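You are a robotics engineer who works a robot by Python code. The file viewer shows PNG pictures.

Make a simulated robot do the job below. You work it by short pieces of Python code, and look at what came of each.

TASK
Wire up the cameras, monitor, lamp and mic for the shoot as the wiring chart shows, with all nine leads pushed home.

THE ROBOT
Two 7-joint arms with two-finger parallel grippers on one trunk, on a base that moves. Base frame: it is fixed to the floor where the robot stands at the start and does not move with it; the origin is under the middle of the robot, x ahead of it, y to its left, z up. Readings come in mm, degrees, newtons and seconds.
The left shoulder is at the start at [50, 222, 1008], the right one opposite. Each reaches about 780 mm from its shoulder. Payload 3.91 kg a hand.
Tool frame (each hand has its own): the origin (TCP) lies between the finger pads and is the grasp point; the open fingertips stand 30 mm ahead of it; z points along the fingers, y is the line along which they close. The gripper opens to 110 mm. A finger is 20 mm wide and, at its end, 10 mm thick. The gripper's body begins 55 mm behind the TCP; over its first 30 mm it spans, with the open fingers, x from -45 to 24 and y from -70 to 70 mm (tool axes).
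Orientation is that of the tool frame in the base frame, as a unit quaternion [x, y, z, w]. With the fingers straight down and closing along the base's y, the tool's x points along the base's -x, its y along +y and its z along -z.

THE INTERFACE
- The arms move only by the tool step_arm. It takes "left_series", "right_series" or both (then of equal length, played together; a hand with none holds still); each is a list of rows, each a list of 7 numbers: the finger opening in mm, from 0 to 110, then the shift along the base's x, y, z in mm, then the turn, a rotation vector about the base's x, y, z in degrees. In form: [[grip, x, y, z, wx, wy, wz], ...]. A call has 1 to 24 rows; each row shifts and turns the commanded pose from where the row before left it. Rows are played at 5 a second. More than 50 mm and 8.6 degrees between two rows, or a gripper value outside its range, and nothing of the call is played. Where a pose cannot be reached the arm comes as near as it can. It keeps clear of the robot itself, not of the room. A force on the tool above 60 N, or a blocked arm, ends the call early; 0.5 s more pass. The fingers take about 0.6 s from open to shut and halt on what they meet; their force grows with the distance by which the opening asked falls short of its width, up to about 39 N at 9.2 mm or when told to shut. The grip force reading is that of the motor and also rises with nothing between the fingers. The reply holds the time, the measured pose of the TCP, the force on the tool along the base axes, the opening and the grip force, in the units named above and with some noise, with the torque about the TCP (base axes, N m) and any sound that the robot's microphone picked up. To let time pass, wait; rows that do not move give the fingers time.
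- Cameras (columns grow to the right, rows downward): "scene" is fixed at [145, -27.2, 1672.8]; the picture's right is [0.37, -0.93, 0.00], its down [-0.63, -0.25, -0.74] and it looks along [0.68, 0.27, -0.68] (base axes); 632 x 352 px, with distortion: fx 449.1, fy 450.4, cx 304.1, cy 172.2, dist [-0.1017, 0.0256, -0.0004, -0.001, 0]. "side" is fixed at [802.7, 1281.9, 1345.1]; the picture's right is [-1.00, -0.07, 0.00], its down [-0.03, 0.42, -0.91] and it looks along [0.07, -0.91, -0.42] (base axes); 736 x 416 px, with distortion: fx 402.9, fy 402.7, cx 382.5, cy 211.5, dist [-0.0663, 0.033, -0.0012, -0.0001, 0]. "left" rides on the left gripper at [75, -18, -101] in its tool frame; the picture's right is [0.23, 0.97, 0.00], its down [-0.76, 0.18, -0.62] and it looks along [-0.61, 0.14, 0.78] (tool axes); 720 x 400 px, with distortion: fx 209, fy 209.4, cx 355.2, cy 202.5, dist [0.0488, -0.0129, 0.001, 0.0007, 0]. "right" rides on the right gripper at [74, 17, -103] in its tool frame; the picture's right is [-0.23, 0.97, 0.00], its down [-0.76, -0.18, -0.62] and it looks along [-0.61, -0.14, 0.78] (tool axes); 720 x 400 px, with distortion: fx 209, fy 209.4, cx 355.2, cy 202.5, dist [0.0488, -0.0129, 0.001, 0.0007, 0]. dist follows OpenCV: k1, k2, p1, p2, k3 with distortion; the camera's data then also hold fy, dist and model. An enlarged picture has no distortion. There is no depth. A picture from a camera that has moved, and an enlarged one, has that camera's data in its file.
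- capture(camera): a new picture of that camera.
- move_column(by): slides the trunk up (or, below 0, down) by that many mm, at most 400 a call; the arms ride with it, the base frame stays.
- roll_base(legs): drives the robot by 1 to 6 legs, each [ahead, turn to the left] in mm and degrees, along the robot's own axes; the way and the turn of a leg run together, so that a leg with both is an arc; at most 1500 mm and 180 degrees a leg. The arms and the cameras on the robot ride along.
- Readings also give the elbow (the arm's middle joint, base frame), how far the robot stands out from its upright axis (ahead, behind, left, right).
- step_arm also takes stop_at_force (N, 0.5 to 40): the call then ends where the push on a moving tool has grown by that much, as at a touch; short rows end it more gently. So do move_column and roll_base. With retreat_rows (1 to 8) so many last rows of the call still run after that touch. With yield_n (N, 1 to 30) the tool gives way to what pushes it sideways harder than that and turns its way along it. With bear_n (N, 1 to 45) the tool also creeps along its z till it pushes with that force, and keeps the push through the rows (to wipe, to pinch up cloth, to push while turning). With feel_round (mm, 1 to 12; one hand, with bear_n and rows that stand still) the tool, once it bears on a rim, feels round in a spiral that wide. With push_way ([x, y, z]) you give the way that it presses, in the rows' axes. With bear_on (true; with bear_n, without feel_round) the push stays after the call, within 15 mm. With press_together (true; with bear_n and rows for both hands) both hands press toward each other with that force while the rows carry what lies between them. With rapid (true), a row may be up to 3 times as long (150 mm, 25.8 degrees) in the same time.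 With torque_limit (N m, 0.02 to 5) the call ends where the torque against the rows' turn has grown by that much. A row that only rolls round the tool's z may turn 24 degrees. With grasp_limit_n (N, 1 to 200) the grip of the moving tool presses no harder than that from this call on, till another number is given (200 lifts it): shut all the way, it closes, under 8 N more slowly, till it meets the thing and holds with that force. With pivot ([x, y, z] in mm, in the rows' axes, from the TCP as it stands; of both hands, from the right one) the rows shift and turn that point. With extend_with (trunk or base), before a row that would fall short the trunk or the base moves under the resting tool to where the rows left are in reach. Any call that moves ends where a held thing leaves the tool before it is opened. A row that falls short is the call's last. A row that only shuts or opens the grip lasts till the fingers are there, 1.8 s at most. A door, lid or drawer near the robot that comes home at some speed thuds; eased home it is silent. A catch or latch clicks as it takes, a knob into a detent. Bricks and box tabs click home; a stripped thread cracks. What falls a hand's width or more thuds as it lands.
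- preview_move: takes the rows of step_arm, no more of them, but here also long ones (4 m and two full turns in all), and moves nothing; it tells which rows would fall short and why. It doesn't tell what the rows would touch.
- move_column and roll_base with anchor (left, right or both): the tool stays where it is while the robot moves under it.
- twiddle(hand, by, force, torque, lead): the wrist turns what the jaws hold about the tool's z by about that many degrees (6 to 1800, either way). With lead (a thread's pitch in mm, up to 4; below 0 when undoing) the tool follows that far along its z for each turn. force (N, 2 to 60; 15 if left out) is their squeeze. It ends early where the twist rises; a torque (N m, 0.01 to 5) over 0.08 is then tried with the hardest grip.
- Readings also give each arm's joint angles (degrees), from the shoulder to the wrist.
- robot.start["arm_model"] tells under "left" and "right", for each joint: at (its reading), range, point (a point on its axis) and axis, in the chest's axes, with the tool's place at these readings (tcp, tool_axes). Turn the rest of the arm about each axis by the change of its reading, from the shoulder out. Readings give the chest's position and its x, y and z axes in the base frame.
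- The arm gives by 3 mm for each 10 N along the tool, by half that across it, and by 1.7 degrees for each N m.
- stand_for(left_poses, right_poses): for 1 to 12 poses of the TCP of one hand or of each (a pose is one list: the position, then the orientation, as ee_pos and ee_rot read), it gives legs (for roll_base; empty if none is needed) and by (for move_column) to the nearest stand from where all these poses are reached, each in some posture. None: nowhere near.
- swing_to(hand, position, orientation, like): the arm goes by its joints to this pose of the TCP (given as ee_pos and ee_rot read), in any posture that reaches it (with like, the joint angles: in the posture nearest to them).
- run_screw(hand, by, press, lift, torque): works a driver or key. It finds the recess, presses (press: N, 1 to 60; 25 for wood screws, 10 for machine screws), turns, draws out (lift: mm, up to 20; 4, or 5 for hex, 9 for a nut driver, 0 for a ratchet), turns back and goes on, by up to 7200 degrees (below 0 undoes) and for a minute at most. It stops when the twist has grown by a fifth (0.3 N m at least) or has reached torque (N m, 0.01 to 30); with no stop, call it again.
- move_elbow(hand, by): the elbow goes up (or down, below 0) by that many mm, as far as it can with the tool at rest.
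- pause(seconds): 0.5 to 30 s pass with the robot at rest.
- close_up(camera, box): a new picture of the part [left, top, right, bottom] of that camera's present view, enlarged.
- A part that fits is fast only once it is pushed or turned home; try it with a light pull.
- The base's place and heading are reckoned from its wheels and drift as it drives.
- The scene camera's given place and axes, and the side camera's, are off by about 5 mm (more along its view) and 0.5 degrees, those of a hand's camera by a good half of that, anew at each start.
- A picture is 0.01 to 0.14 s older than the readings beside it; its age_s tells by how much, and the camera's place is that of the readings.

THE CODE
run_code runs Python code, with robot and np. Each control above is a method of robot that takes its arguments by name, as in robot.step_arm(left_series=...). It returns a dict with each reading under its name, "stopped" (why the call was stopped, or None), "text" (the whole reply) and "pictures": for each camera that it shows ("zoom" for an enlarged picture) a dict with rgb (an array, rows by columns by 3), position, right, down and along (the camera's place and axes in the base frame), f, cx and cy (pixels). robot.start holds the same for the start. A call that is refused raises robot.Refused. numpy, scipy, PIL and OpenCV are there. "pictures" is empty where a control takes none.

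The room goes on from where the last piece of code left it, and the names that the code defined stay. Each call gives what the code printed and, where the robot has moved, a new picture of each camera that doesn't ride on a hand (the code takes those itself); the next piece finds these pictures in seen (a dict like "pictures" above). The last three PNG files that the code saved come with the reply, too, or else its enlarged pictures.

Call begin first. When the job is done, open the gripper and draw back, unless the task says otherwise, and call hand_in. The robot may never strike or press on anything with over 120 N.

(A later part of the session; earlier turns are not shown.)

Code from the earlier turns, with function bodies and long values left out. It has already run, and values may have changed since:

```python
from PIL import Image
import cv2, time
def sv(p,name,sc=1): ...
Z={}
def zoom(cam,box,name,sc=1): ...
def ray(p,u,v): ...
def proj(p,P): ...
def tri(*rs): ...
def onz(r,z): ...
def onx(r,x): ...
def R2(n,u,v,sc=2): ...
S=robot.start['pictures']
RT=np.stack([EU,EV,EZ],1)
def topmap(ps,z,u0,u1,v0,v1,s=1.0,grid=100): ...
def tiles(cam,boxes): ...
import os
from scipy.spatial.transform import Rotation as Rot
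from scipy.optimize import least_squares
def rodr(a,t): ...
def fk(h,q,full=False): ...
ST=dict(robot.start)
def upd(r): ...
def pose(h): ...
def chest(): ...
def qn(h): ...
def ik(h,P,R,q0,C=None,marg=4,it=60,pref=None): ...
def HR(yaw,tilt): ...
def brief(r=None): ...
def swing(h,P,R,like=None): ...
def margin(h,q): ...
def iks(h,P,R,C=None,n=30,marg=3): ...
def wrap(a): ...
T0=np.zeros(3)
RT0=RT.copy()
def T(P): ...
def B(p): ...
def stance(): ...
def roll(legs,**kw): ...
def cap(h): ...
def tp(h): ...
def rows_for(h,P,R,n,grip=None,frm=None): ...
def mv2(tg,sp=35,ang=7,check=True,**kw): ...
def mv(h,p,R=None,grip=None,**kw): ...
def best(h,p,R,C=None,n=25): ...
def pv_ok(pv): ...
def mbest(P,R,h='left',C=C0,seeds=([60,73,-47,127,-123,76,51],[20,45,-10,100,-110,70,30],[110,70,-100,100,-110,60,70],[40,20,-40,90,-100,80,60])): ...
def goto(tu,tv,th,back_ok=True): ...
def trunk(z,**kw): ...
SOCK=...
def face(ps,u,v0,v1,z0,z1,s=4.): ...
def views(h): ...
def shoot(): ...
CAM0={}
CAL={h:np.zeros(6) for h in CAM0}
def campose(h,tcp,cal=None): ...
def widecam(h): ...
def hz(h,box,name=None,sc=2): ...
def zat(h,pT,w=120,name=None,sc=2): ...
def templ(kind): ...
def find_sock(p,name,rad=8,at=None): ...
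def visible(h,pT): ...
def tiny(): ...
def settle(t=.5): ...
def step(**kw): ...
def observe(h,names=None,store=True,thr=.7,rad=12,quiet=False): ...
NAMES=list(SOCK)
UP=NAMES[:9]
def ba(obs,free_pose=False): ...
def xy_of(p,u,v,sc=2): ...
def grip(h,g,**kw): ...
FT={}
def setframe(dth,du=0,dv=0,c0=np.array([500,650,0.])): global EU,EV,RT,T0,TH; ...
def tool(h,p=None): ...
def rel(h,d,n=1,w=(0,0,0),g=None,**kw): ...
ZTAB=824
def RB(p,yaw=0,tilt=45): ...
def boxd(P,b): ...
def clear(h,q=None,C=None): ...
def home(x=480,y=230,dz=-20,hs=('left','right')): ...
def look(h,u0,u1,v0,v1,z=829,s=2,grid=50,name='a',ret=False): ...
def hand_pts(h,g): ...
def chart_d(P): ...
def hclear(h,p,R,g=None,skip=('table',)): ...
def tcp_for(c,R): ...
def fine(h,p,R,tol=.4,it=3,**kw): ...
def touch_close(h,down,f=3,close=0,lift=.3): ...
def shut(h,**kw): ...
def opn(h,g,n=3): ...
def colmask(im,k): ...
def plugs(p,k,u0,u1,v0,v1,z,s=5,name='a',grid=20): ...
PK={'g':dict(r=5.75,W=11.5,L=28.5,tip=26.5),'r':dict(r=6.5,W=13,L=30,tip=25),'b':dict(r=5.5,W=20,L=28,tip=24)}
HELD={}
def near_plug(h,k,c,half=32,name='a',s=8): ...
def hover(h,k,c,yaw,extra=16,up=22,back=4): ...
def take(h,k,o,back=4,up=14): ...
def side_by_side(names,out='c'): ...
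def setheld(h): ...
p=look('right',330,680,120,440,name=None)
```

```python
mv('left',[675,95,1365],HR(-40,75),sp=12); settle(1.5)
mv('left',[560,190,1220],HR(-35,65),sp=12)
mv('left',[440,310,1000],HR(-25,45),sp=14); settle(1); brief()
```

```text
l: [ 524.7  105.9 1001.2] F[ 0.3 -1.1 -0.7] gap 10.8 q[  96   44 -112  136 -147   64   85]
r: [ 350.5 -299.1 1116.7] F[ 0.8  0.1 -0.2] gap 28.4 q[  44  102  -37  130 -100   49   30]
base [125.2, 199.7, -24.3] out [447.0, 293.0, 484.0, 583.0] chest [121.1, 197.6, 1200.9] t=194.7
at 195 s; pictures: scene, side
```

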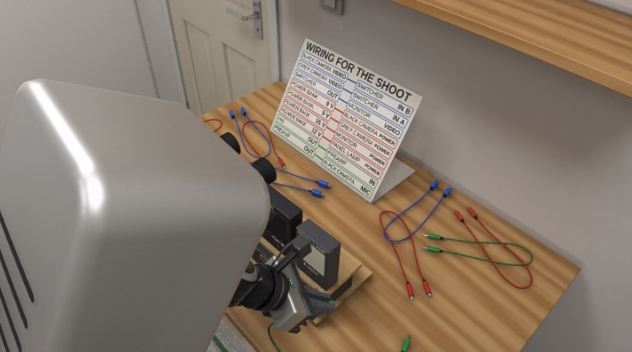

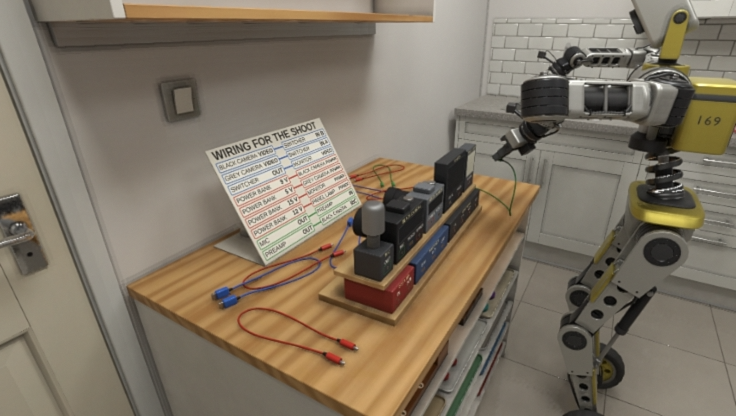

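```python
trunk(1090,anchor='left'); 
mv('right',[520,120,950],HR(5,45),60); settle(); brief()
p=look('right',470,680,90,290,name=None); pl=plugs(p,'g',470,680,90,290,ZTAB+6,s=3,grid=50)
```

```text
l: [ 525.5  105.6 1002. ] F[ 0.1 -0.3  0.5] gap 10.8 q[ 114   46 -102  137 -118   66   75]
r: [ 519.6 -100.8  950. ] F[ 0.5  0.  -0.8] gap 60.2 q[  59   32  -56  122 -148   98   60]
base [125.2, 199.7, -24.3] out [516.0, 293.0, 488.0, 438.0] chest [122.1, 197.6, 1085.6] t=199.6
plug [576.  188.1] yaw 20.2 L 30.5 W 9.8
at 200 s; pictures: scene, side, a.png
```

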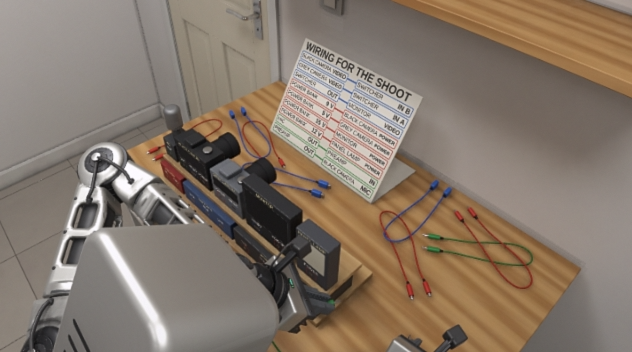

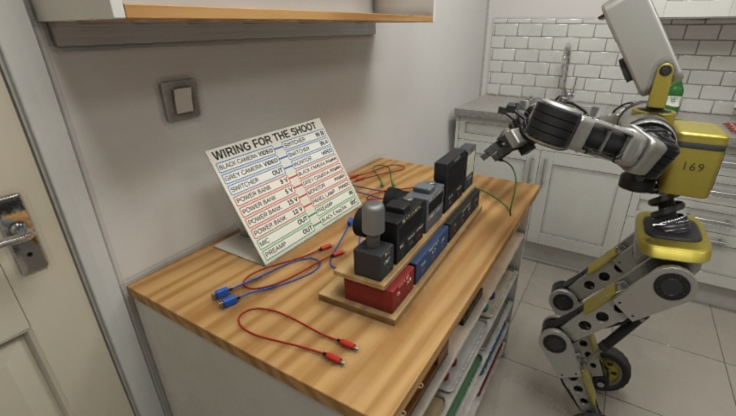

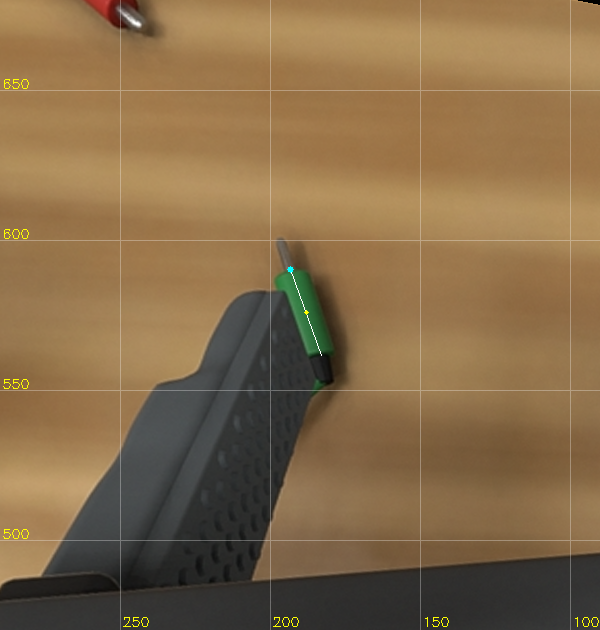

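```python
o=hover('right','g',[576,188],18,up=26)
sv(cap('right'),'b.png'); side_by_side('ab')
```

```text
clear ('shelf', 112)
{'upper': ('table', 101), 'fore': ('table', 88)}
plug [574.5 191.2] yaw 17.8 L 29.4 W 11.6
at 202 s; pictures: scene, side, c.png
```

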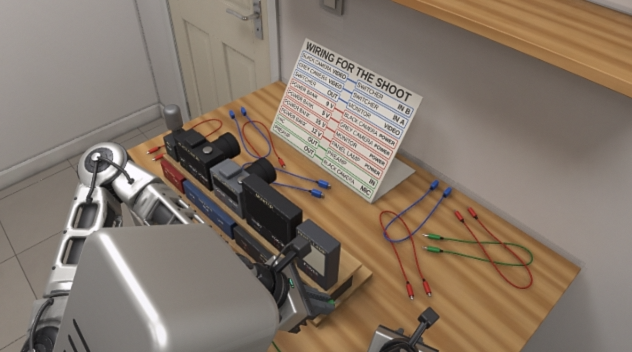

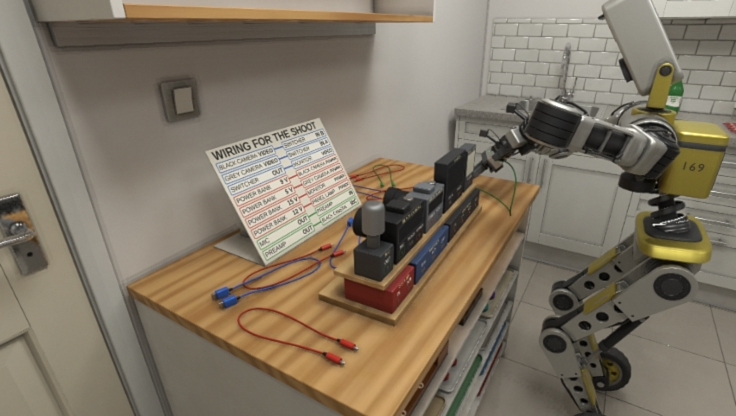

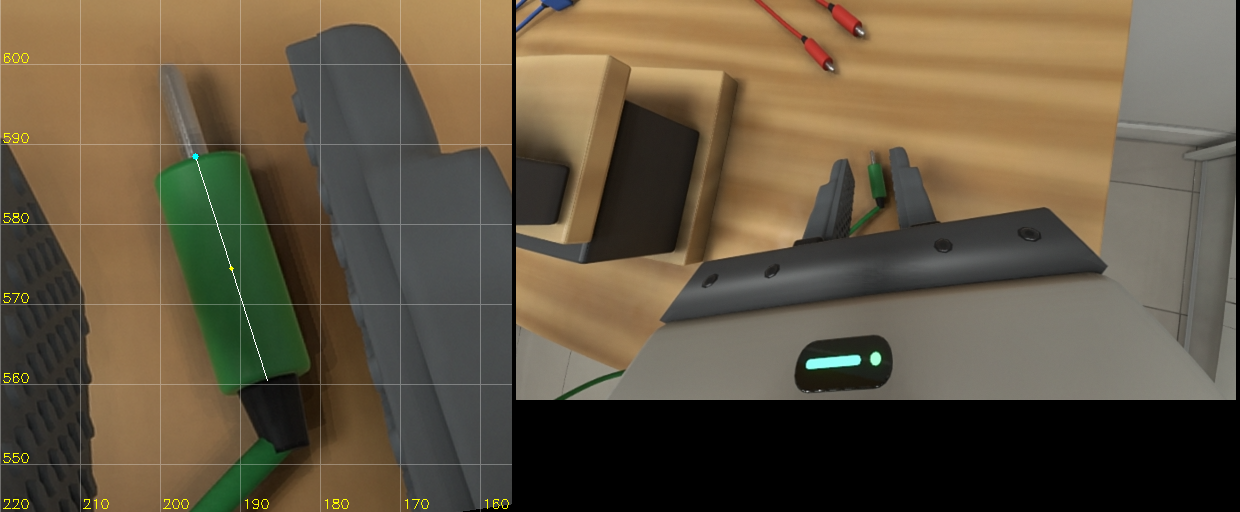

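```python
take('right','g',o); setheld('right')
rel('right',[-30,0,80],6); settle()
def held_view(h,name,extra=None,w=120):
    H=HELD[h]; P,R=tp(h); p=zat(h,P+R@(H['tip']-H['d']*8),w); P,R=tool(h,p); A=cv2.resize(p['rgb'],None,fx=1.5,fy=1.5,interpolation=cv2.INTER_CUBIC); K=PK[H['k']]
    px=lambda X:tuple(int(round(a)) for a in (proj(p,B(X))+.5)*1.5-.5)
    for t in(K['tip'],K['L']/2,-K['L']/2): cv2.circle(A,px(P+R@(H['c']+H['d']*t)),2,(255,0,255),-1)
    for sy in(-1,1): cv2.circle(A,px(P+R@(H['c']+H['d']*K['L']/2+[0,sy*K['W']/2,0])),2,(255,0,255),-1)
    for X in extra or []: cv2.drawMarker(A,px(np.array(X)),(0,255,255),cv2.MARKER_CROSS,9,1)
    Image.fromarray(A).save(name+'.png'); return p
held_view('left','a'); held_view('right','c')
```

```text
touch corner [569.4 189.6 824.4] F [0.4, -0.5, 0.5]
table under corner 825.5
gap 10.4 gripF 38.9 F [-0.3, 0.5, 3.2]
plug [572.7 192.4] yaw 14.1 L 29.4 W 9.5
in hand: centre [-1.9 -1.  28. ] dir [0.702 0.064 0.709] corner z now 824.5
at 212 s; pictures: scene, side, b.png, a.png, c.png
```

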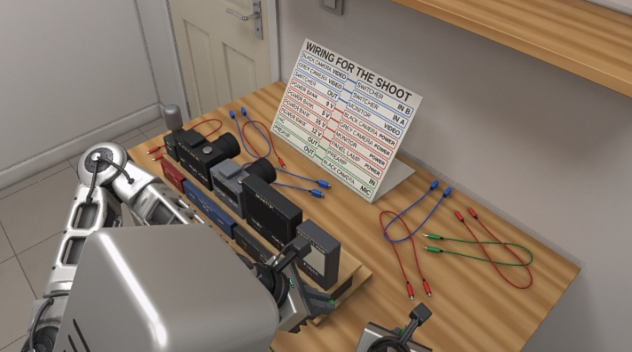

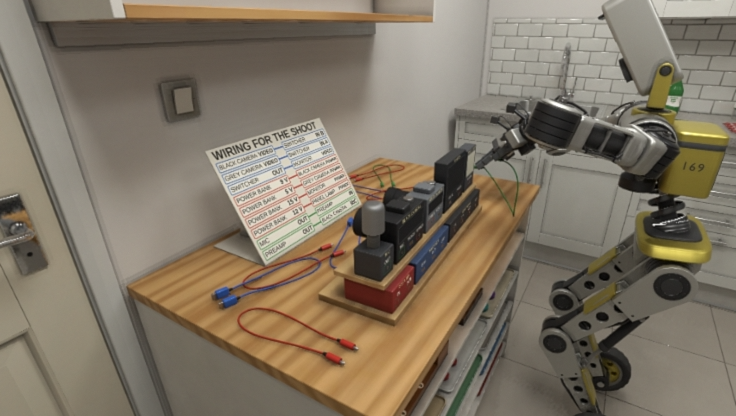

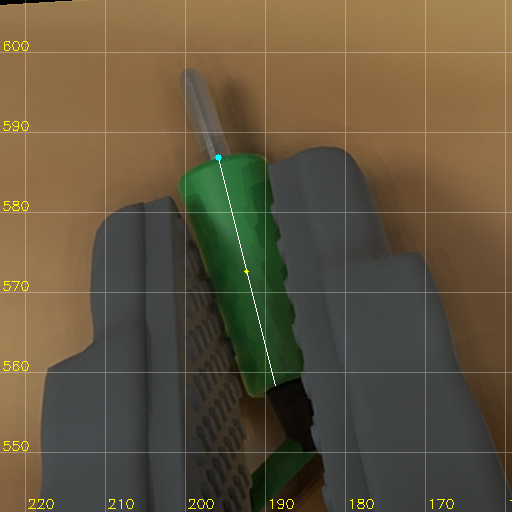

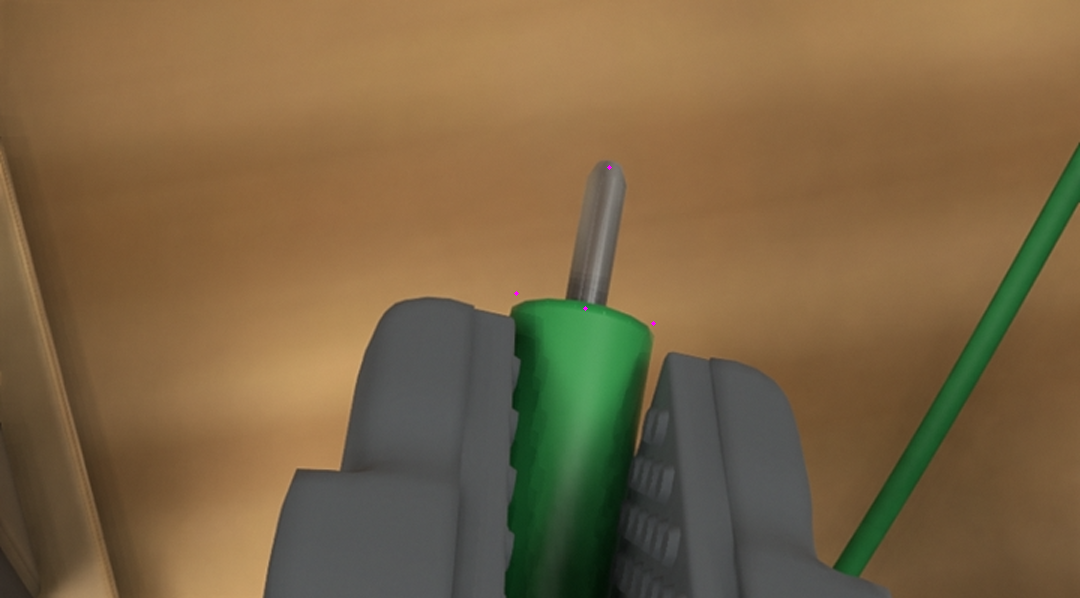

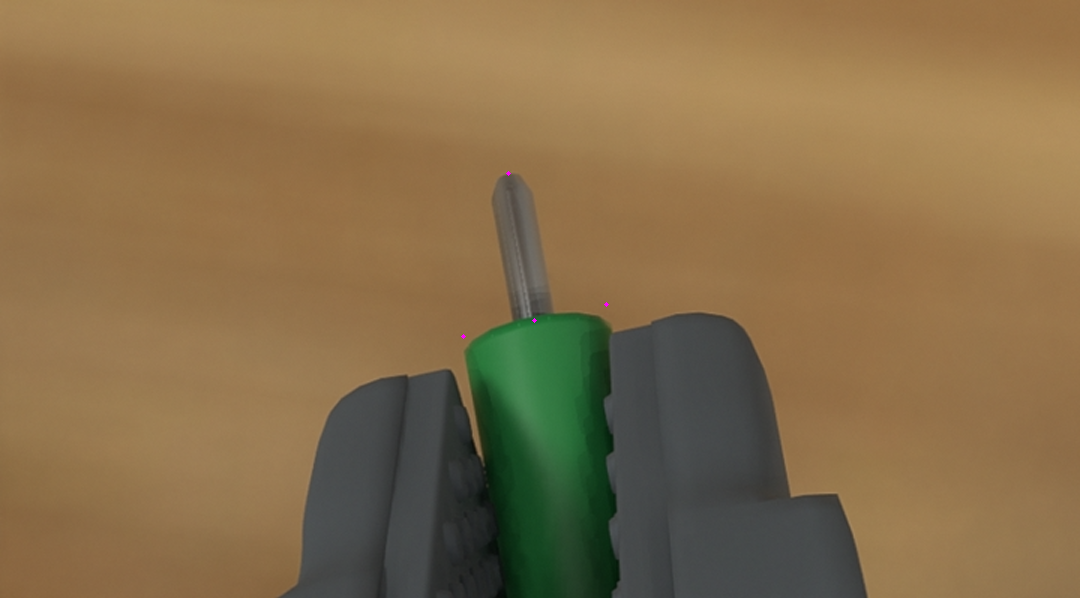

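```python
mv('right',[520,130,1000],HR(5,45),sp=20)
roll([[-150,0]]); print(stance())
def carry(z=1000,y=110,x=490): mv2({h:RB([x,y if h=='left' else -y,z]) for h in('left','right')},sp=20)
carry(); goto(-115,860,0); trunk(1030); brief()
```

```text
(np.float64(-114.0), np.float64(227.9), np.float64(-0.3))
stance [-9.68e+01  8.56e+02 -5.00e-01]
l: [757.7 719.6 940.4] F[ 0.   1.  -0.4] gap 10.8 q[ 110   38 -103  119 -121   76   87]
r: [662.7 519.9 941.8] F[ 0.1 -0.3 -0.1] gap 10.4 q[  74   33  -63  119 -139  101   69]
base [264.8, 825.7, -25.2] out [521.0, 293.0, 453.0, 436.0] chest [262.7, 825.8, 1027.4] t=229.9
at 230 s; pictures: scene, side
```

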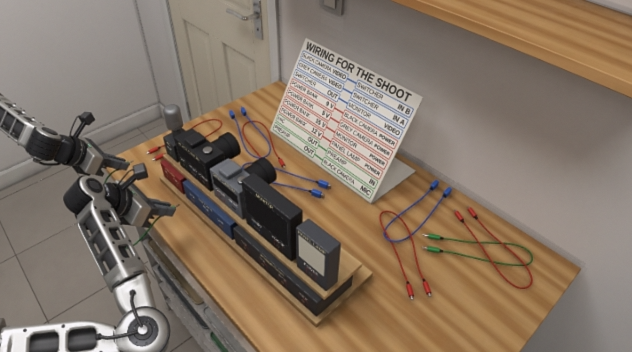

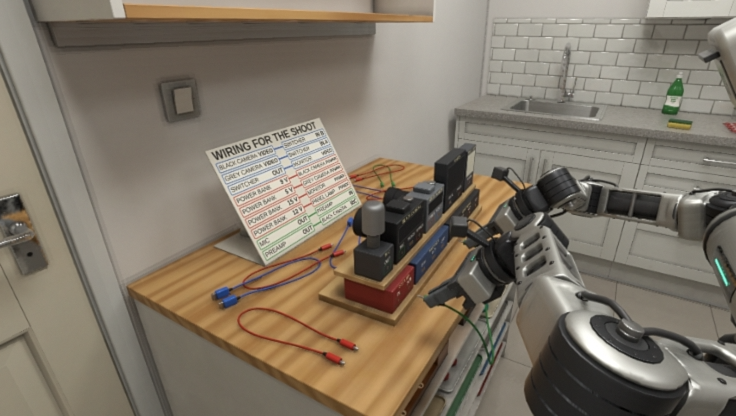

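```python
def fitframe(obs,dof=(1,1,1,0),c0=None):
    c0=np.mean([SOCK[o['n']][:3] for o in obs],0)*[1,1,0] if c0 is None else c0
    pri=np.array([3 if dof[0] else .05,30 if dof[1] else .01,30 if dof[2] else .01,3 if dof[3] else .01])
    def res(x):
        Rz=Rot.from_euler('z',x[0],degrees=True).as_matrix(); r=[]
        for o in obs:
            X=B(Rz@(np.array(SOCK[o['n']][:3])-c0)+c0+x[1:4]); c=campose(o['h'],o['tcp']); d=X-c['position']; w=d@c['along']
            r+=list((np.array([d@c['right'],d@c['down']])/w-o['xy'])*w/.3)
        return np.r_[r,x/pri]
    s=least_squares(res,np.zeros(4),loss='cauchy'); return s.x,res(s.x)[:-4].reshape(-1,2)*.3,c0
def reloc(hs=('left','right'),rad=18,dof=(1,1,1,0),names=None,thr=.7):
    obs=[]
    for h in hs: obs+=observe(h,names=names,store=False,rad=rad,quiet=True,thr=thr)
    x,r,c0=fitframe(obs,dof); print('reloc',x.round(2),[(o['h'][0]+':'+o['n'],*rr.round(1).tolist()) for o,rr in zip(obs,r)])
    setframe(x[0],x[1],x[2],c0); return x
settle(); reloc(); print(stance()); tiny()
```

```text
reloc [-1.12  9.52 -5.34 -0.  ] [('l:mic_out', 0.0, -0.1), ('l:bc_mic', 0.6, -0.0), ('l:bc_pow', 2.2, 0.0), ('r:bc_mic', 0.2, 0.5), ('r:bc_pow', -0.3, 0.4), ('r:sw_out', -2.2, -0.2), ('r:5V', -3.9, -0.1), ('r:9V', -5.3, 0.1)]
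(np.float64(-108.5), np.float64(849.4), np.float64(0.6))
at 230 s; pictures: scene, side, t.png
```

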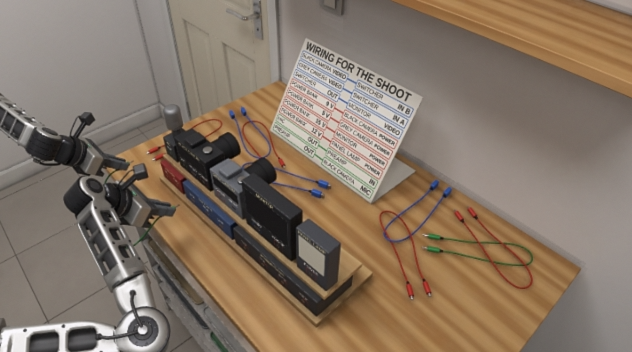

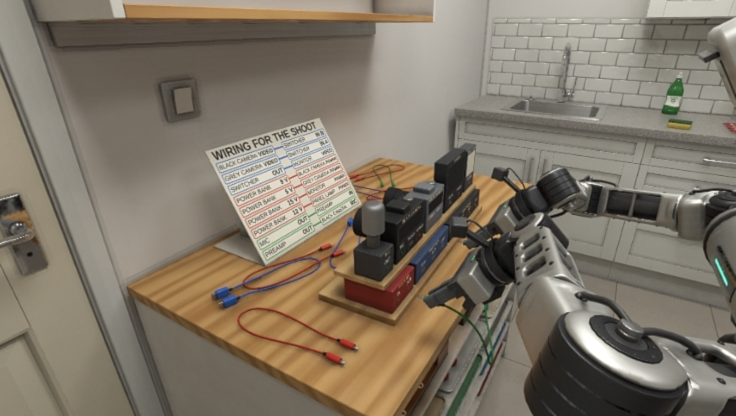

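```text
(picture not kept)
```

```python
for h in('left','right'):
    obs=observe(h,store=False,rad=14,thr=.6)
    for dof in((1,1,1,0),(1,1,1,1)):
        x,r,c0=fitframe(obs,dof); print(h,x.round(2),c0.round(),[(o['n'],*rr.round(1).tolist()) for o,rr in zip(obs,r)])
pl=hz('left',[100,0,700,230]); pr=hz('right',[20,0,700,230])
Image.fromarray(np.vstack([face(pl,512,640,980,890,970,3),face(pl,487.5,640,980,825,905,3),face(pr,512,560,900,890,970,3),face(pr,487.5,560,900,825,905,3)])).save('a.png')
```

```text
left [('mic_out', 0.0, -0.1, 0.95), ('bc_mic', 0.5, -0.2, 0.97), ('bc_vid', 0.9, -0.4, 0.86), ('bc_pow', 1.6, -0.6, 0.96), ('pre_in', 0.1, 0.2, 0.98), ('pre_out', 0.5, 0.2, 0.98), ('inA', 1.1, 0.1, 0.94)]
left [-0.   -0.04  0.44 -0.  ] [502. 848.   0.] [('mic_out', -0.3, -0.2), ('bc_mic', 0.3, -0.1), ('bc_vid', 0.8, -0.1), ('bc_pow', 1.8, -0.0), ('pre_in', -0.4, 0.1), ('pre_out', -0.1, 0.2), ('inA', 0.5, 0.2)]
left [-0.05  1.07 -0.36 -1.38] [502. 848.   0.] [('mic_out', -0.2, 0.1), ('bc_mic', -0.1, 0.1), ('bc_vid', 0.0, 0.0), ('bc_pow', 0.7, 0.0), ('pre_in', 0.0, -0.1), ('pre_out', 0.0, -0.1), ('inA', 0.1, -0.1)]
right [('mic_out', -0.2, 0.5, 0.96), ('bc_mic', -0.4, 0.5, 0.97), ('bc_vid', -0.5, 0.4, 0.91), ('bc_pow', -0.5, 0.4, 0.96), ('pre_in', -0.4, 0.2, 0.97), ('pre_out', -0.1, 0.0, 0.98), ('inA', -0.5, -0.5, 0.97), ('inB', -1.2, -0.9, 0.97), ('sw_out', -2.4, -1.2, 0.97), ('5V', -4.6, -1.9, 0.97), ('9V', -6.5, -2.1, 0.97)]
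right [-0.07  0.02 -0.26  0.  ] [496. 769.   0.] [('mic_out', 0.6, 0.1), ('bc_mic', 0.3, 0.3), ('bc_vid', 0.0, 0.3), ('bc_pow', -0.1, 0.4), ('pre_in', 0.1, -0.1), ('pre_out', 0.1, -0.2), ('inA', -0.4, -0.2), ('inB', -1.1, -0.2), ('sw_out', -2.0, -0.2), ('5V', -3.5, -0.0), ('9V', -4.9, 0.2)]
right [-0.15 -1.49 -1.43  1.73] [496. 769.   0.] [('mic_out', -0.4, -0.1), ('bc_mic', 0.0, -0.0), ('bc_vid', 0.2, -0.1), ('bc_pow', 0.6, -0.1), ('pre_in', -0.3, 0.3), ('pre_out', 0.1, 0.1), ('inA', 0.2, 0.0), ('inB', 0.1, -0.0), ('sw_out', -0.2, -0.0), ('5V', -0.8, -0.0), ('9V', -1.4, 0.1)]
at 230 s; pictures: a.png
```

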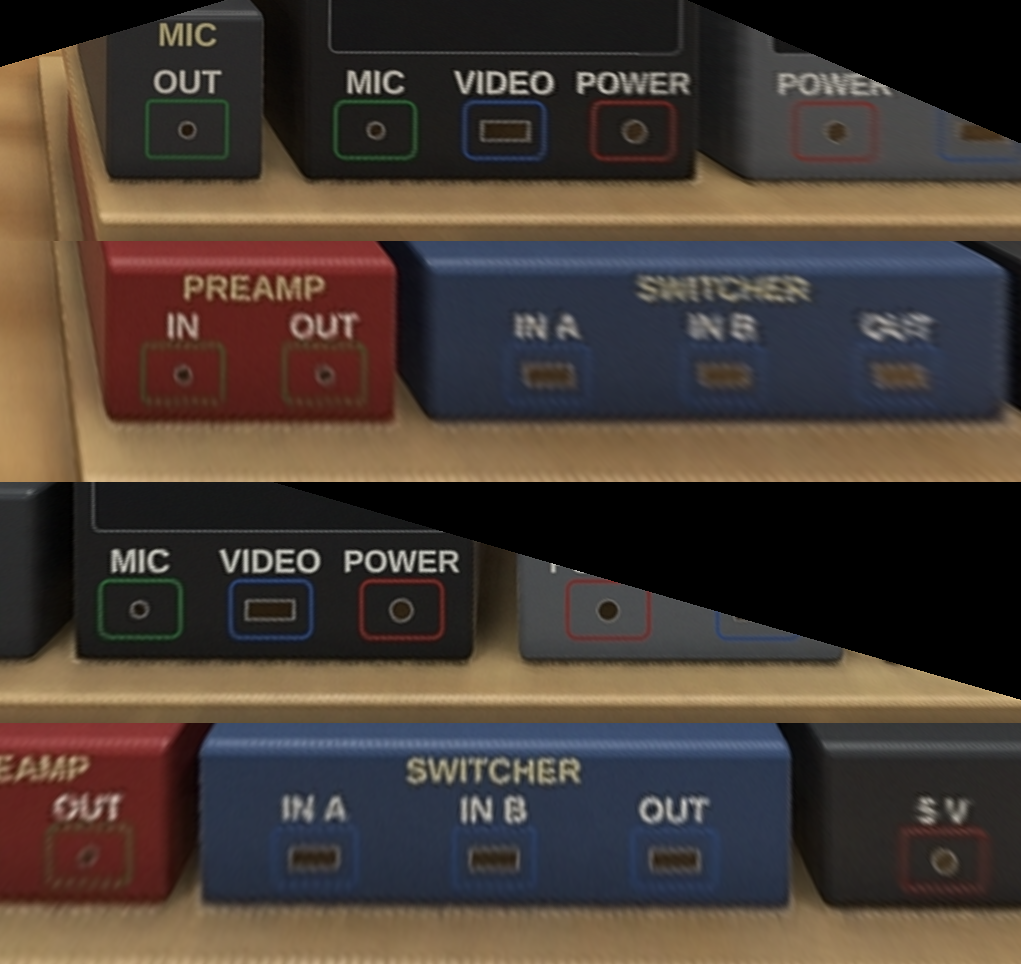

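```python
def pnp(h,obs):
    """correct the tool pose (table frame) so that the seen sockets fit"""
    P0,R0=tool(h,obs[0]); Rc=Rot.from_rotvec(np.radians(CAL[h][3:])).as_matrix()@CAM0[h][1]
    Xs=np.array([SOCK[o['n']][:3] for o in obs]); xy=np.array([o['xy'] for o in obs])
    def mk(x): return P0+x[:3],Rot.from_rotvec(np.radians(x[3:])).as_matrix()@R0
    def res(x):
        P,R=mk(x); c=(Xs-(P+R@FT[h]))@(R@Rc)
        return np.r_[((c[:,:2]/c[:,2:]-xy)*c[:,2:]).ravel()/.15,x[:2]/4,x[2]/1.5,x[3:5]/.25,x[5]/.5]
    s=least_squares(res,np.zeros(6),loss='soft_l1'); P,R=mk(s.x)
    sd=np.sqrt(np.diag(np.linalg.inv(s.jac.T@s.jac)))
    return P,R,s.x,np.abs(res(s.x)[:-6]*.15).max(),sd
def see_socks(h,names,rad=6,thr=.72):
    out=[]; ps=[]; w=widecam(h)
    for n in names:
        X=np.array(SOCK[n][:3]); c=proj(w,B(X))
        if not(40<c[0]<680 and 12<c[1]<215): continue
        p=None
        for pp in ps:
            q=proj(pp,B(X+[[0,16,9],[0,-16,9],[0,16,-9],[0,-16,-9]]))
            if (q>0).all() and (q[:,0]<720).all() and (q[:,1]<400).all(): p=pp
        if p is None: p=zat(h,X+[0,-20,0],200); ps.append(p)
        Xf,cc,im=find_sock(p,n,rad)
        if cc>thr:
            px=proj(p,B(Xf)); out.append(dict(h=h,n=n,xy=np.array([(px[0]-p['cx'])/p['f'],(px[1]-p['cy'])/p['f']]),tcp=p['tcp'],X=Xf,c=cc))
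    return out
USED=set(); BIAS={'left':np.zeros(3),'right':np.zeros(3)}
def tip_err(h,n,span=150):
    names=sorted([m for m in NAMES if m not in USED and abs(SOCK[m][1]-SOCK[n][1])<span],key=lambda m:(m in UP,-SOCK[m][1]))
    obs=see_socks(h,names); H=HELD[h]
    if not obs: print('no sockets seen'); P,R=tool(h); x=np.zeros(6); mx=0; sd=np.zeros(6)
    else: P,R,x,mx,sd=pnp(h,obs)
    e=P+R@H['tip']-SOCK[n][:3]-BIAS[h]; d=R@H['d']
    print('tip-socket',e.round(2),'yaw/pitch/roll',np.degrees([d[1],d[2],-R[2,1]]).round(2),'corr',x.round(2),'res',round(mx,2),'sd',sd[:3].round(2),[o['n'] for o in obs])
    return e,P,R
def plug_pose(h,n,gap):
    H=HELD[h]; d=H['d']; y=np.array([0,1.,0]); M=np.stack([d,-y,np.cross(d,-y)],1)   # plug axes in the tool frame
    R=M.T; return np.array(SOCK[n][:3])+BIAS[h]-[gap,0,0]-R@H['tip'],R
p,R=plug_pose('left','pre_out',14); print(p,R.round(2),hclear('left',p+[26,0,0],R))
mv2({'left':(p+[-30,0,30],R),'right':([380,640,930],HR(0,45))},sp=15)
mv('left',p,R,sp=10); fine('left',p,R,tol=1,it=1); settle()
e,P,R=tip_err('left','pre_out'); held_view('left','a',[SOCK['pre_out'][:3]],w=160); brief()
```

```text
[428.18874792 871.04952039 882.33343107] [[ 0.7  -0.    0.71]
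 [-0.   -1.   -0.  ]
 [ 0.71  0.   -0.7 ]] ('shelf', 6)
tip-socket [-15.27   0.51  -0.74] yaw/pitch/roll [ 0.13 -0.02 -0.17] corr [-0.76  1.87  0.26 -0.09 -0.1  -0.03] res 0.34 sd [0.16 0.18 0.29] ['pre_in', 'pre_out', 'inA', 'inB', 'bc_vid', 'bc_pow']
l: [754.7 615.1 878.1] F[-0.3 -0.7  0.3] gap 10.8 q[ 101   18 -105  101 -129   73   93]
r: [613.3 423.9 931.4] F[-0.3  0.7 -0.6] gap 10.4 q[  67   54  -56  125 -133   89   60]
base [264.8, 825.7, -25.2] out [563.0, 293.0, 352.0, 523.0] chest [263.7, 826.1, 1030.3] t=235.7
at 236 s; pictures: scene, side, a.png
```

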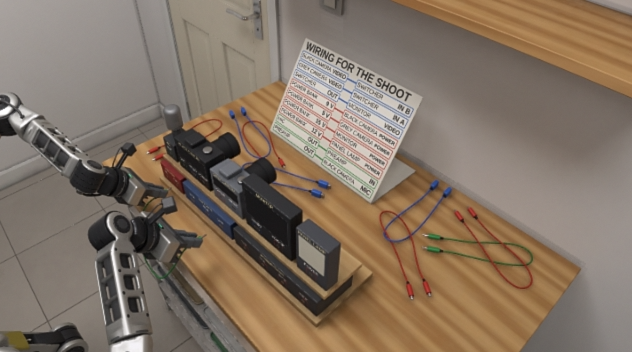

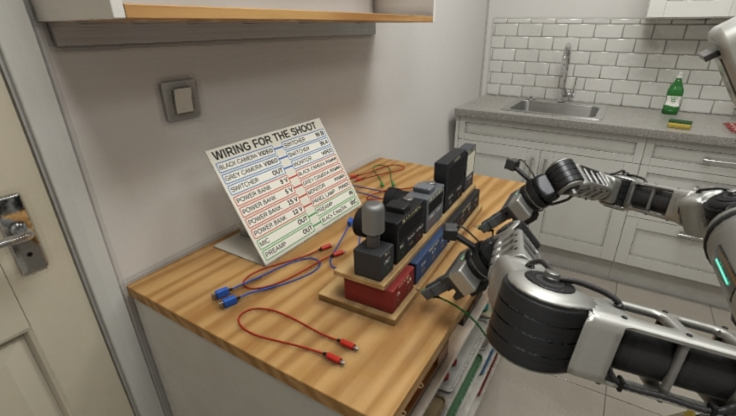

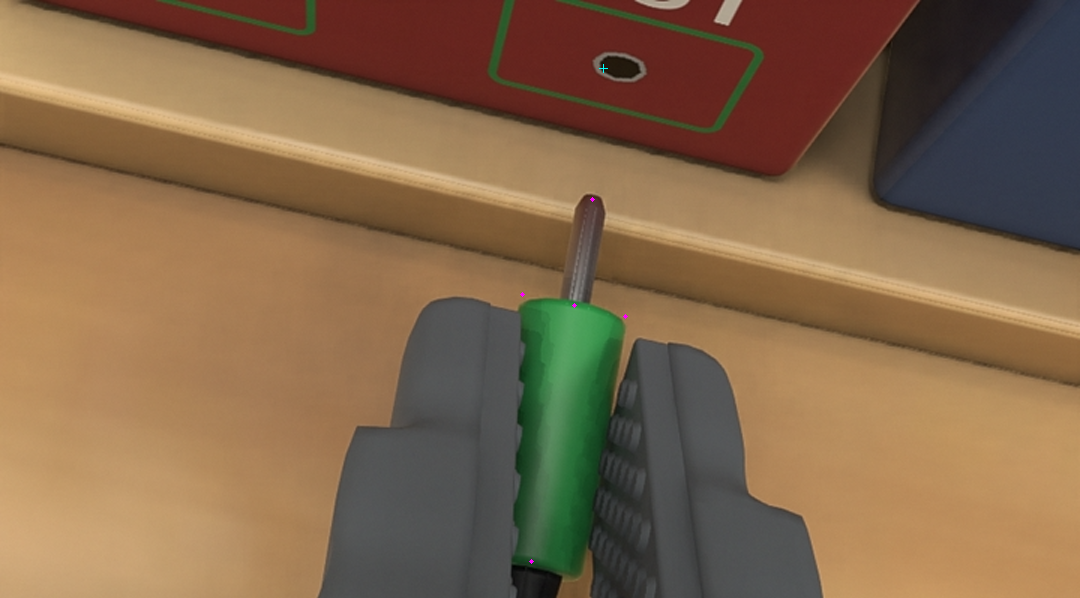

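```python
def align(h,n,gap,tol=.35,it=3):
    for i in range(it):
        settle(); e,P,R=tip_err(h,n); d=-e-[gap,0,0]
        if np.hypot(d[1],d[2])<tol and abs(d[0])<1.5: break
        rel(h,d,max(1,int(np.ceil(np.linalg.norm(d)/4))))
    return e
rel('left',[12,-.5,.75],4); e=align('left','pre_out',3)
def side_at(X,name,w=123,cam='side',sc=1.5):
    c=proj(S[cam],np.array(X)@RT0.T); hh=w*416/736
    return zoom(cam,[c[0]-w/2,c[1]-hh/2,c[0]+w/2,c[1]+hh/2],name,sc)
side_at([480,866,857],'b'); held_view('left','a',w=120)
```

```text
tip-socket [-3.49 -0.07 -1.01] yaw/pitch/roll [ 0.07  0.1  -0.26] corr [-0.59  2.68  0.52 -0.12 -0.36 -0.04] res 0.35 sd [0.14 0.13 0.2 ] ['pre_in', 'pre_out', 'inA', 'inB', 'bc_mic', 'bc_vid', 'bc_pow']
tip-socket [-2.48  1.07  0.41] yaw/pitch/roll [ 0.12  0.04 -0.22] corr [-0.24  2.08  0.56 -0.05 -0.27 -0.02] res 0.25 sd [0.15 0.14 0.2 ] ['pre_in', 'pre_out', 'inA', 'inB', 'bc_mic', 'bc_vid', 'bc_pow']
tip-socket [-2.64 -0.39 -0.07] yaw/pitch/roll [ 0.12  0.05 -0.21] corr [-1.01  1.39 -0.01 -0.15 -0.21 -0.  ] res 0.32 sd [0.15 0.14 0.21] ['pre_in', 'pre_out', 'inA', 'inB', 'bc_mic', 'bc_vid', 'bc_pow']
at 240 s; pictures: scene, side, b.png, a.png
```

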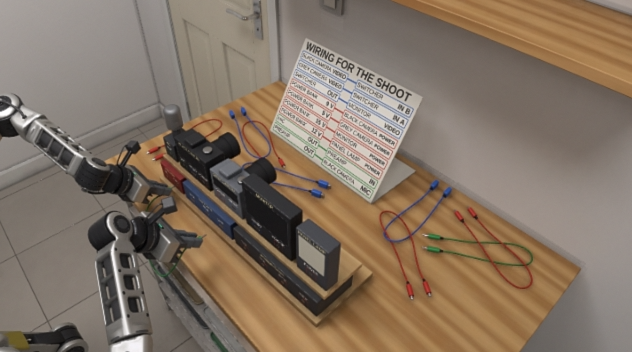

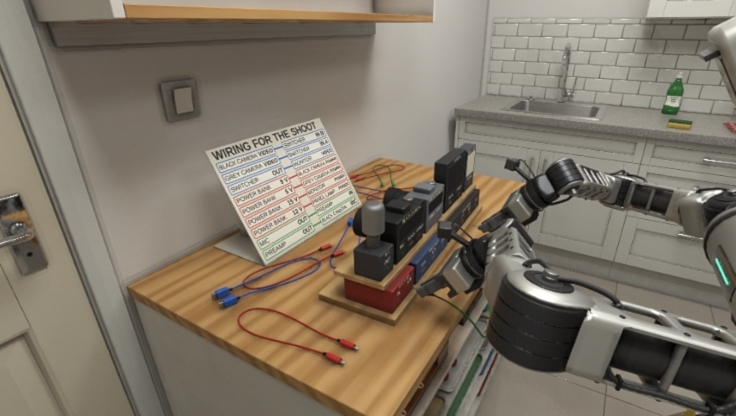

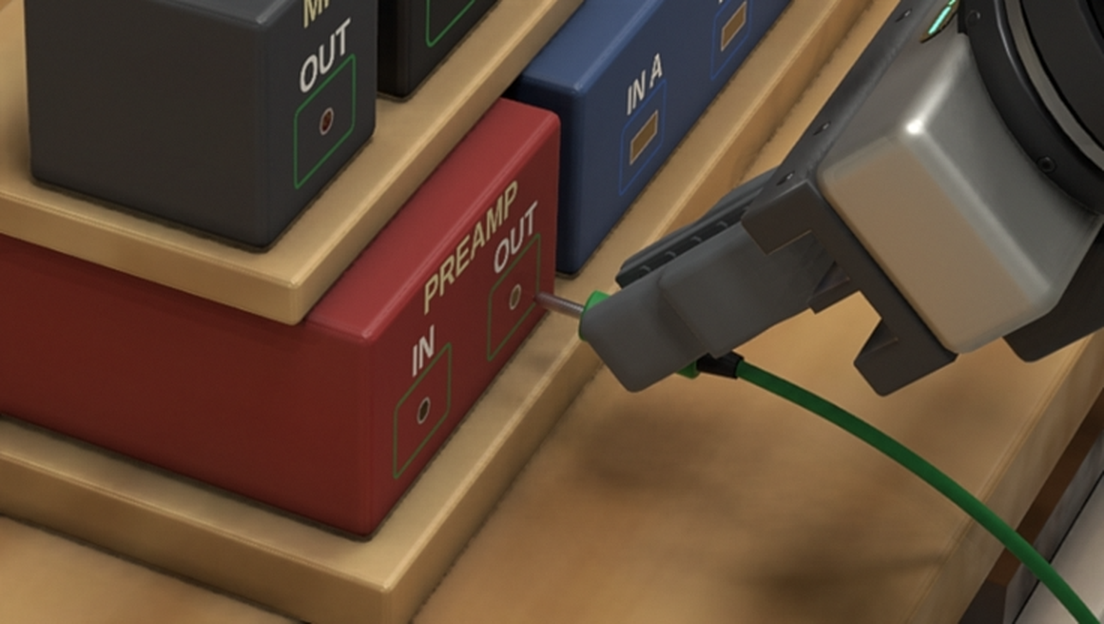

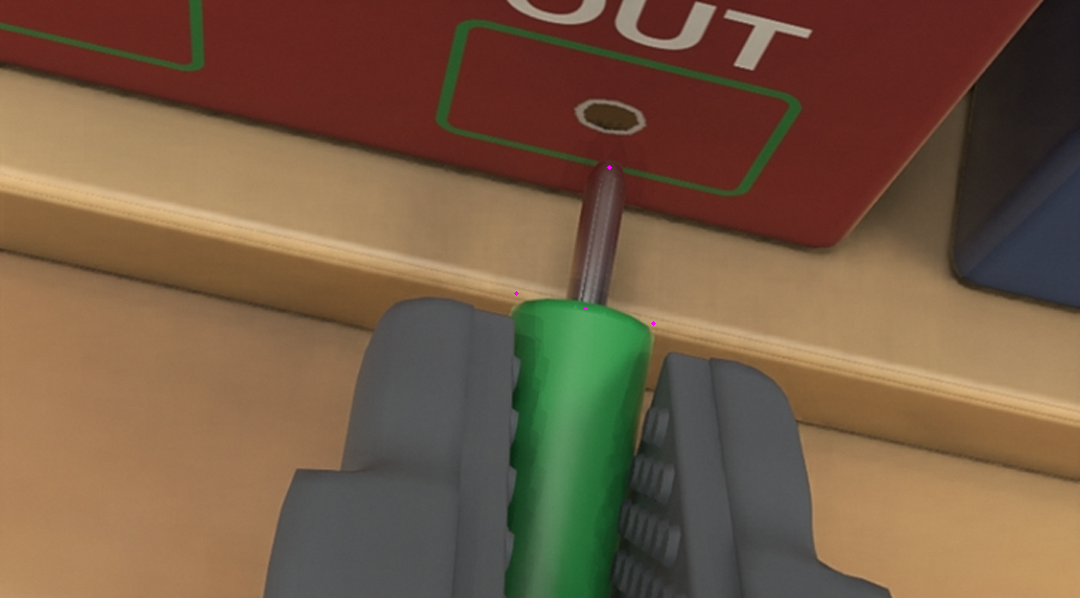

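```python
def relray(p,px_t,px_s,X,sc,fixed):
    f=lambda a:ray(p,(a[0]+.5)/sc-.5,(a[1]+.5)/sc-.5)
    (o,dt),(_,ds)=f(px_t),f(px_s); M=RT0 if fixed else RT; oT=(o@RT0 if fixed else (o-T0)@RT); dt=dt@M; ds=ds@M
    L=np.linalg.norm(np.array(X)-oT); return -ds*L,dt
ph=held_view('left','a',w=120); os.remove('a.png')
X=SOCK['pre_out'][:3]
r1=relray(Z['b'],(536,296),(515,298),X,1.5,True); r2=relray(ph,(608,161),(610,117),X,1.5,False)
print(tri(r1,r2)); e,P,R=tip_err('left','pre_out')
im=Image.open('b.png').crop((440,220,680,400)).resize((960,720),Image.BICUBIC); im.save('b.png')
```

```text
(array([-5. , -0.2,  2.2]), array([0.2, 0.2]))
tip-socket [-4.18 -0.55 -0.1 ] yaw/pitch/roll [ 0.07  0.05 -0.22] corr [ 0.37  2.99 -0.21 -0.22 -0.23  0.  ] res 0.36 sd [0.15 0.13 0.2 ] ['pre_in', 'pre_out', 'inA', 'inB', 'bc_mic', 'bc_vid', 'bc_pow']
at 240 s; pictures: b.png
```

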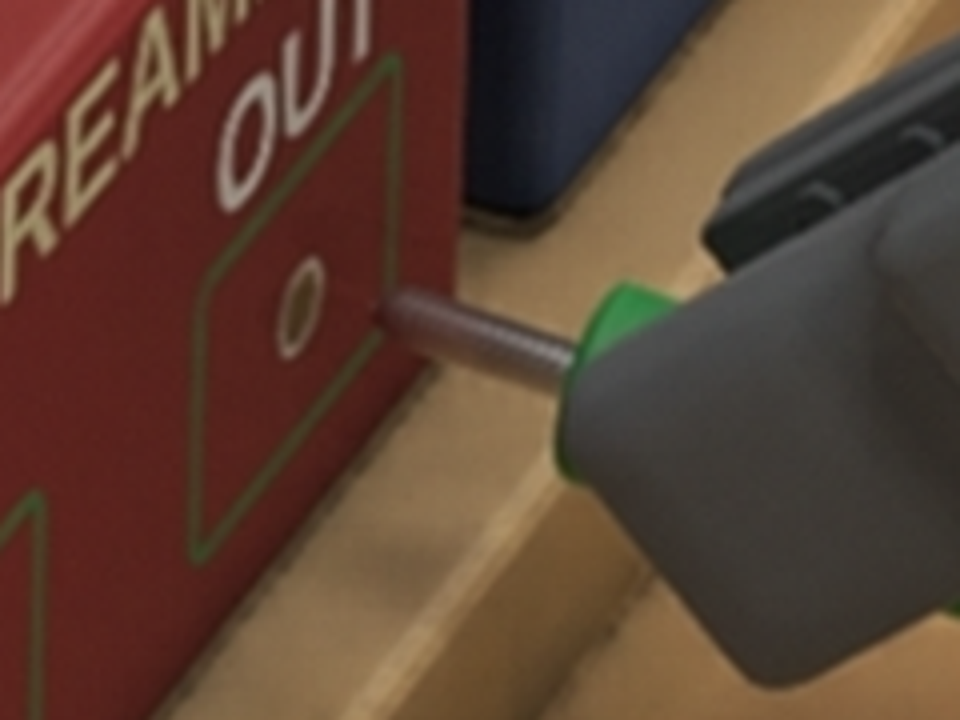

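```python
BIAS['left']=np.array([0,-.2,-1.5])
def FT_(h): return (np.array(ST[h+'_contact_force'])@RT).round(1)
e=align('left','pre_out',3,tol=.45,it=2)
P0,_=tool('left')
r=rel('left',[16,0,0],16,stop_at_force=5); print(r['text'][:0]); F=FT_('left'); settle(); P1,_=tool('left'); print('moved',(P1-P0).round(1),'F',F,FT_('left'))
e,P,R=tip_err('left','pre_out')
side_at([480,866,857],'b',sc=1); held_view('left','a',w=120)
```

```text
tip-socket [-3.97 -0.23  1.47] yaw/pitch/roll [ 0.1   0.01 -0.19] corr [ 0.38  2.86 -0.31 -0.18 -0.19 -0.  ] res 0.29 sd [0.15 0.14 0.2 ] ['pre_in', 'pre_out', 'inA', 'inB', 'bc_mic', 'bc_vid', 'bc_pow']
tip-socket [-2.15  0.06 -0.15] yaw/pitch/roll [ 0.09  0.01 -0.23] corr [-0.07  0.71  0.48 -0.23 -0.2  -0.07] res 0.48 sd [0.14 0.13 0.2 ] ['pre_in', 'pre_out', 'inA', 'inB', 'bc_mic', 'bc_vid', 'bc_pow']
STOPPED: stopped in row 15 (left hand): the force on the tool changed by as much as was asked; the commanded pose now lies on the row's line, as far along as the tool got

moved [11.2 -1.8  0.7] F [-1.2  0.2 -0.6] [-1.4 -0.5 -0.5]
tip-socket [8.17 0.08 0.1 ] yaw/pitch/roll [-0.3   0.46 -0.34] corr [-1.14  2.92 -0.37 -0.14 -0.24 -0.08] res 0.29 sd [0.15 0.13 0.18] ['pre_in', 'inA', 'inB', 'bc_mic', 'bc_vid', 'bc_pow']
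at 246 s; pictures: scene, side, b.png, a.png
```

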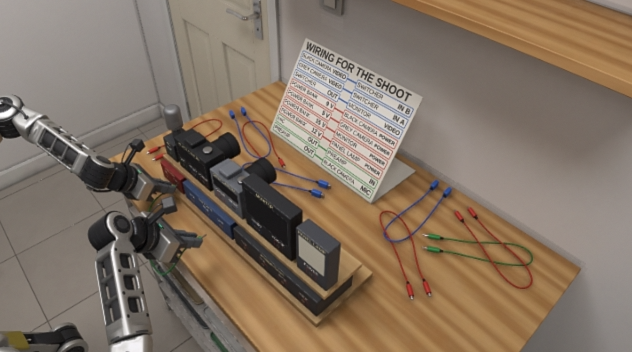

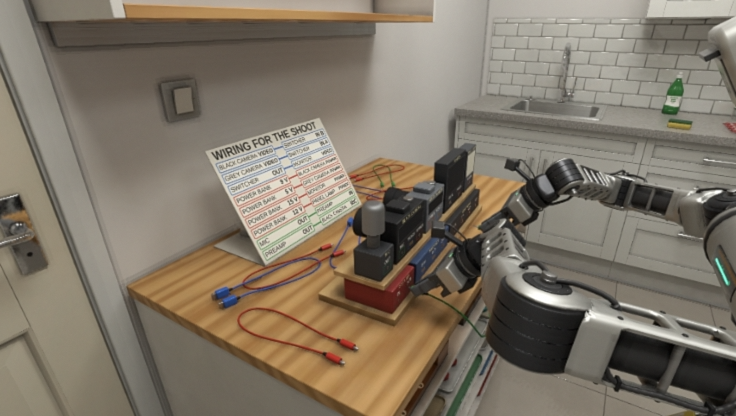

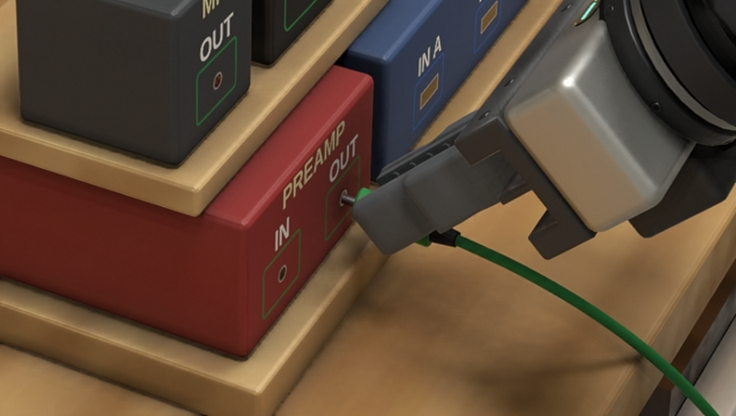

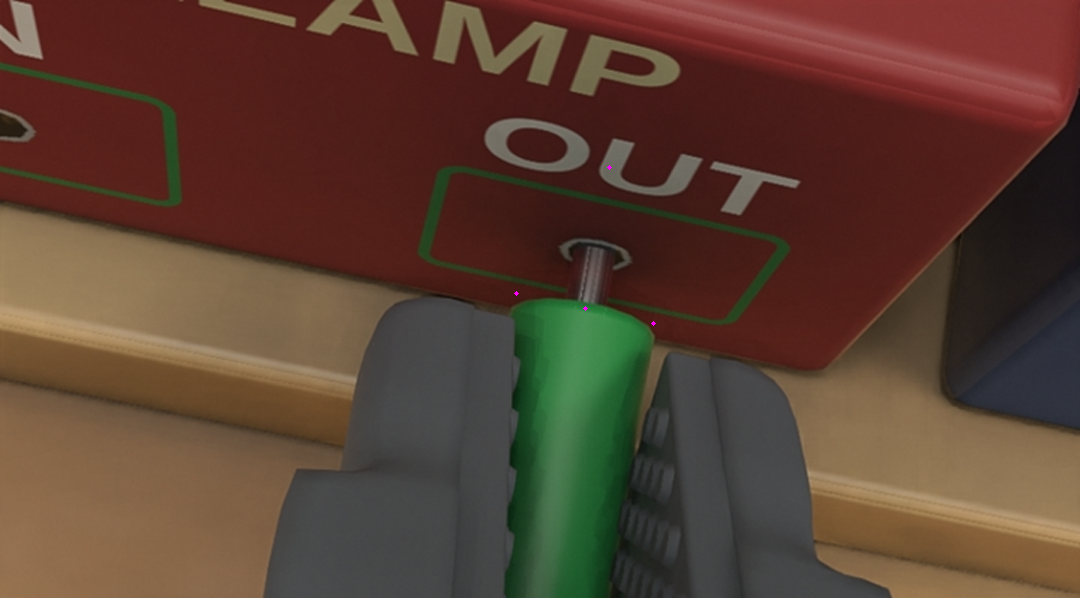

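```python
def PW(): return [float(a) for a in RT[:,0]]
P0,_=tool('left')
r=rel('left',[0,0,0],8,bear_n=15,push_way=PW(),bear_on=True); print(r['text']); P1,_=tool('left'); print('moved',(P1-P0).round(1),'F',FT_('left'))
e,P,R=tip_err('left','pre_out'); held_view('left','a',w=120)
```

```text
> heard: snap
clock: 247.5
left_ee_pos: [780.8, 601.2, 877.7]
left_ee_rot: [0.901, -0.209, 0.37, 0.088]
left_contact_force: [-10.5, 5.9, 0.1]
left_mean force: [-8.87, 3.67, 0.04]
left_still pressing with: 15
left_moment: [0.13, 0.26, -0.01]
left_finger_gap: 10.8
left_grip_force: 39.1
left_joint angles: [99.3, 16.3, -104.7, 93.2, -127.6, 69.7, 87.7]
left_elbow: [691.5, 943.8, 1073.0]
right_ee_pos: [612.9, 424.3, 929.1]
right_ee_rot: [0.9, -0.207, 0.375, 0.086]
right_contact_force: [0.3, 0.6, 0.4]
right_mean force: [0.16, 0.09, -0.14]
right_moment: [0.0, 0.02, 0.01]
right_finger_gap: 10.4
right_grip_force: 39.1
right_joint angles: [67.2, 54.3, -56.0, 125.0, -133.2, 88.7, 60.1]
right_elbow: [275.8, 317.8, 966.8]
left joints allow a turn about the tool's z of: [280.0, -120.0]
trunk travel left (down, up): [-272.0, 211.0]
robot x, y, heading: [264.7, 825.8, -25.2]
stands out: [593.0, 293.0, 349.0, 523.0]
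chest position: [262.4, 827.5, 1029.8]
chest axes: [[0.9044, -0.4266, 0.0011], [0.4266, 0.9044, 0.0], [-0.001, 0.0005, 1.0]]
heard: snap
moved [ 6.3  0.4 -0.1] F [-12.    0.7   0.1]
tip-socket [14.19  0.05  0.24] yaw/pitch/roll [-0.32 -0.16 -0.29] corr [-1.19  2.43  0.42 -0.08 -0.28  0.04] res 0.47 sd [0.14 0.13 0.17] ['pre_in', 'inA', 'inB', 'bc_mic', 'bc_vid', 'bc_pow']
at 248 s; pictures: scene, side, a.png
```

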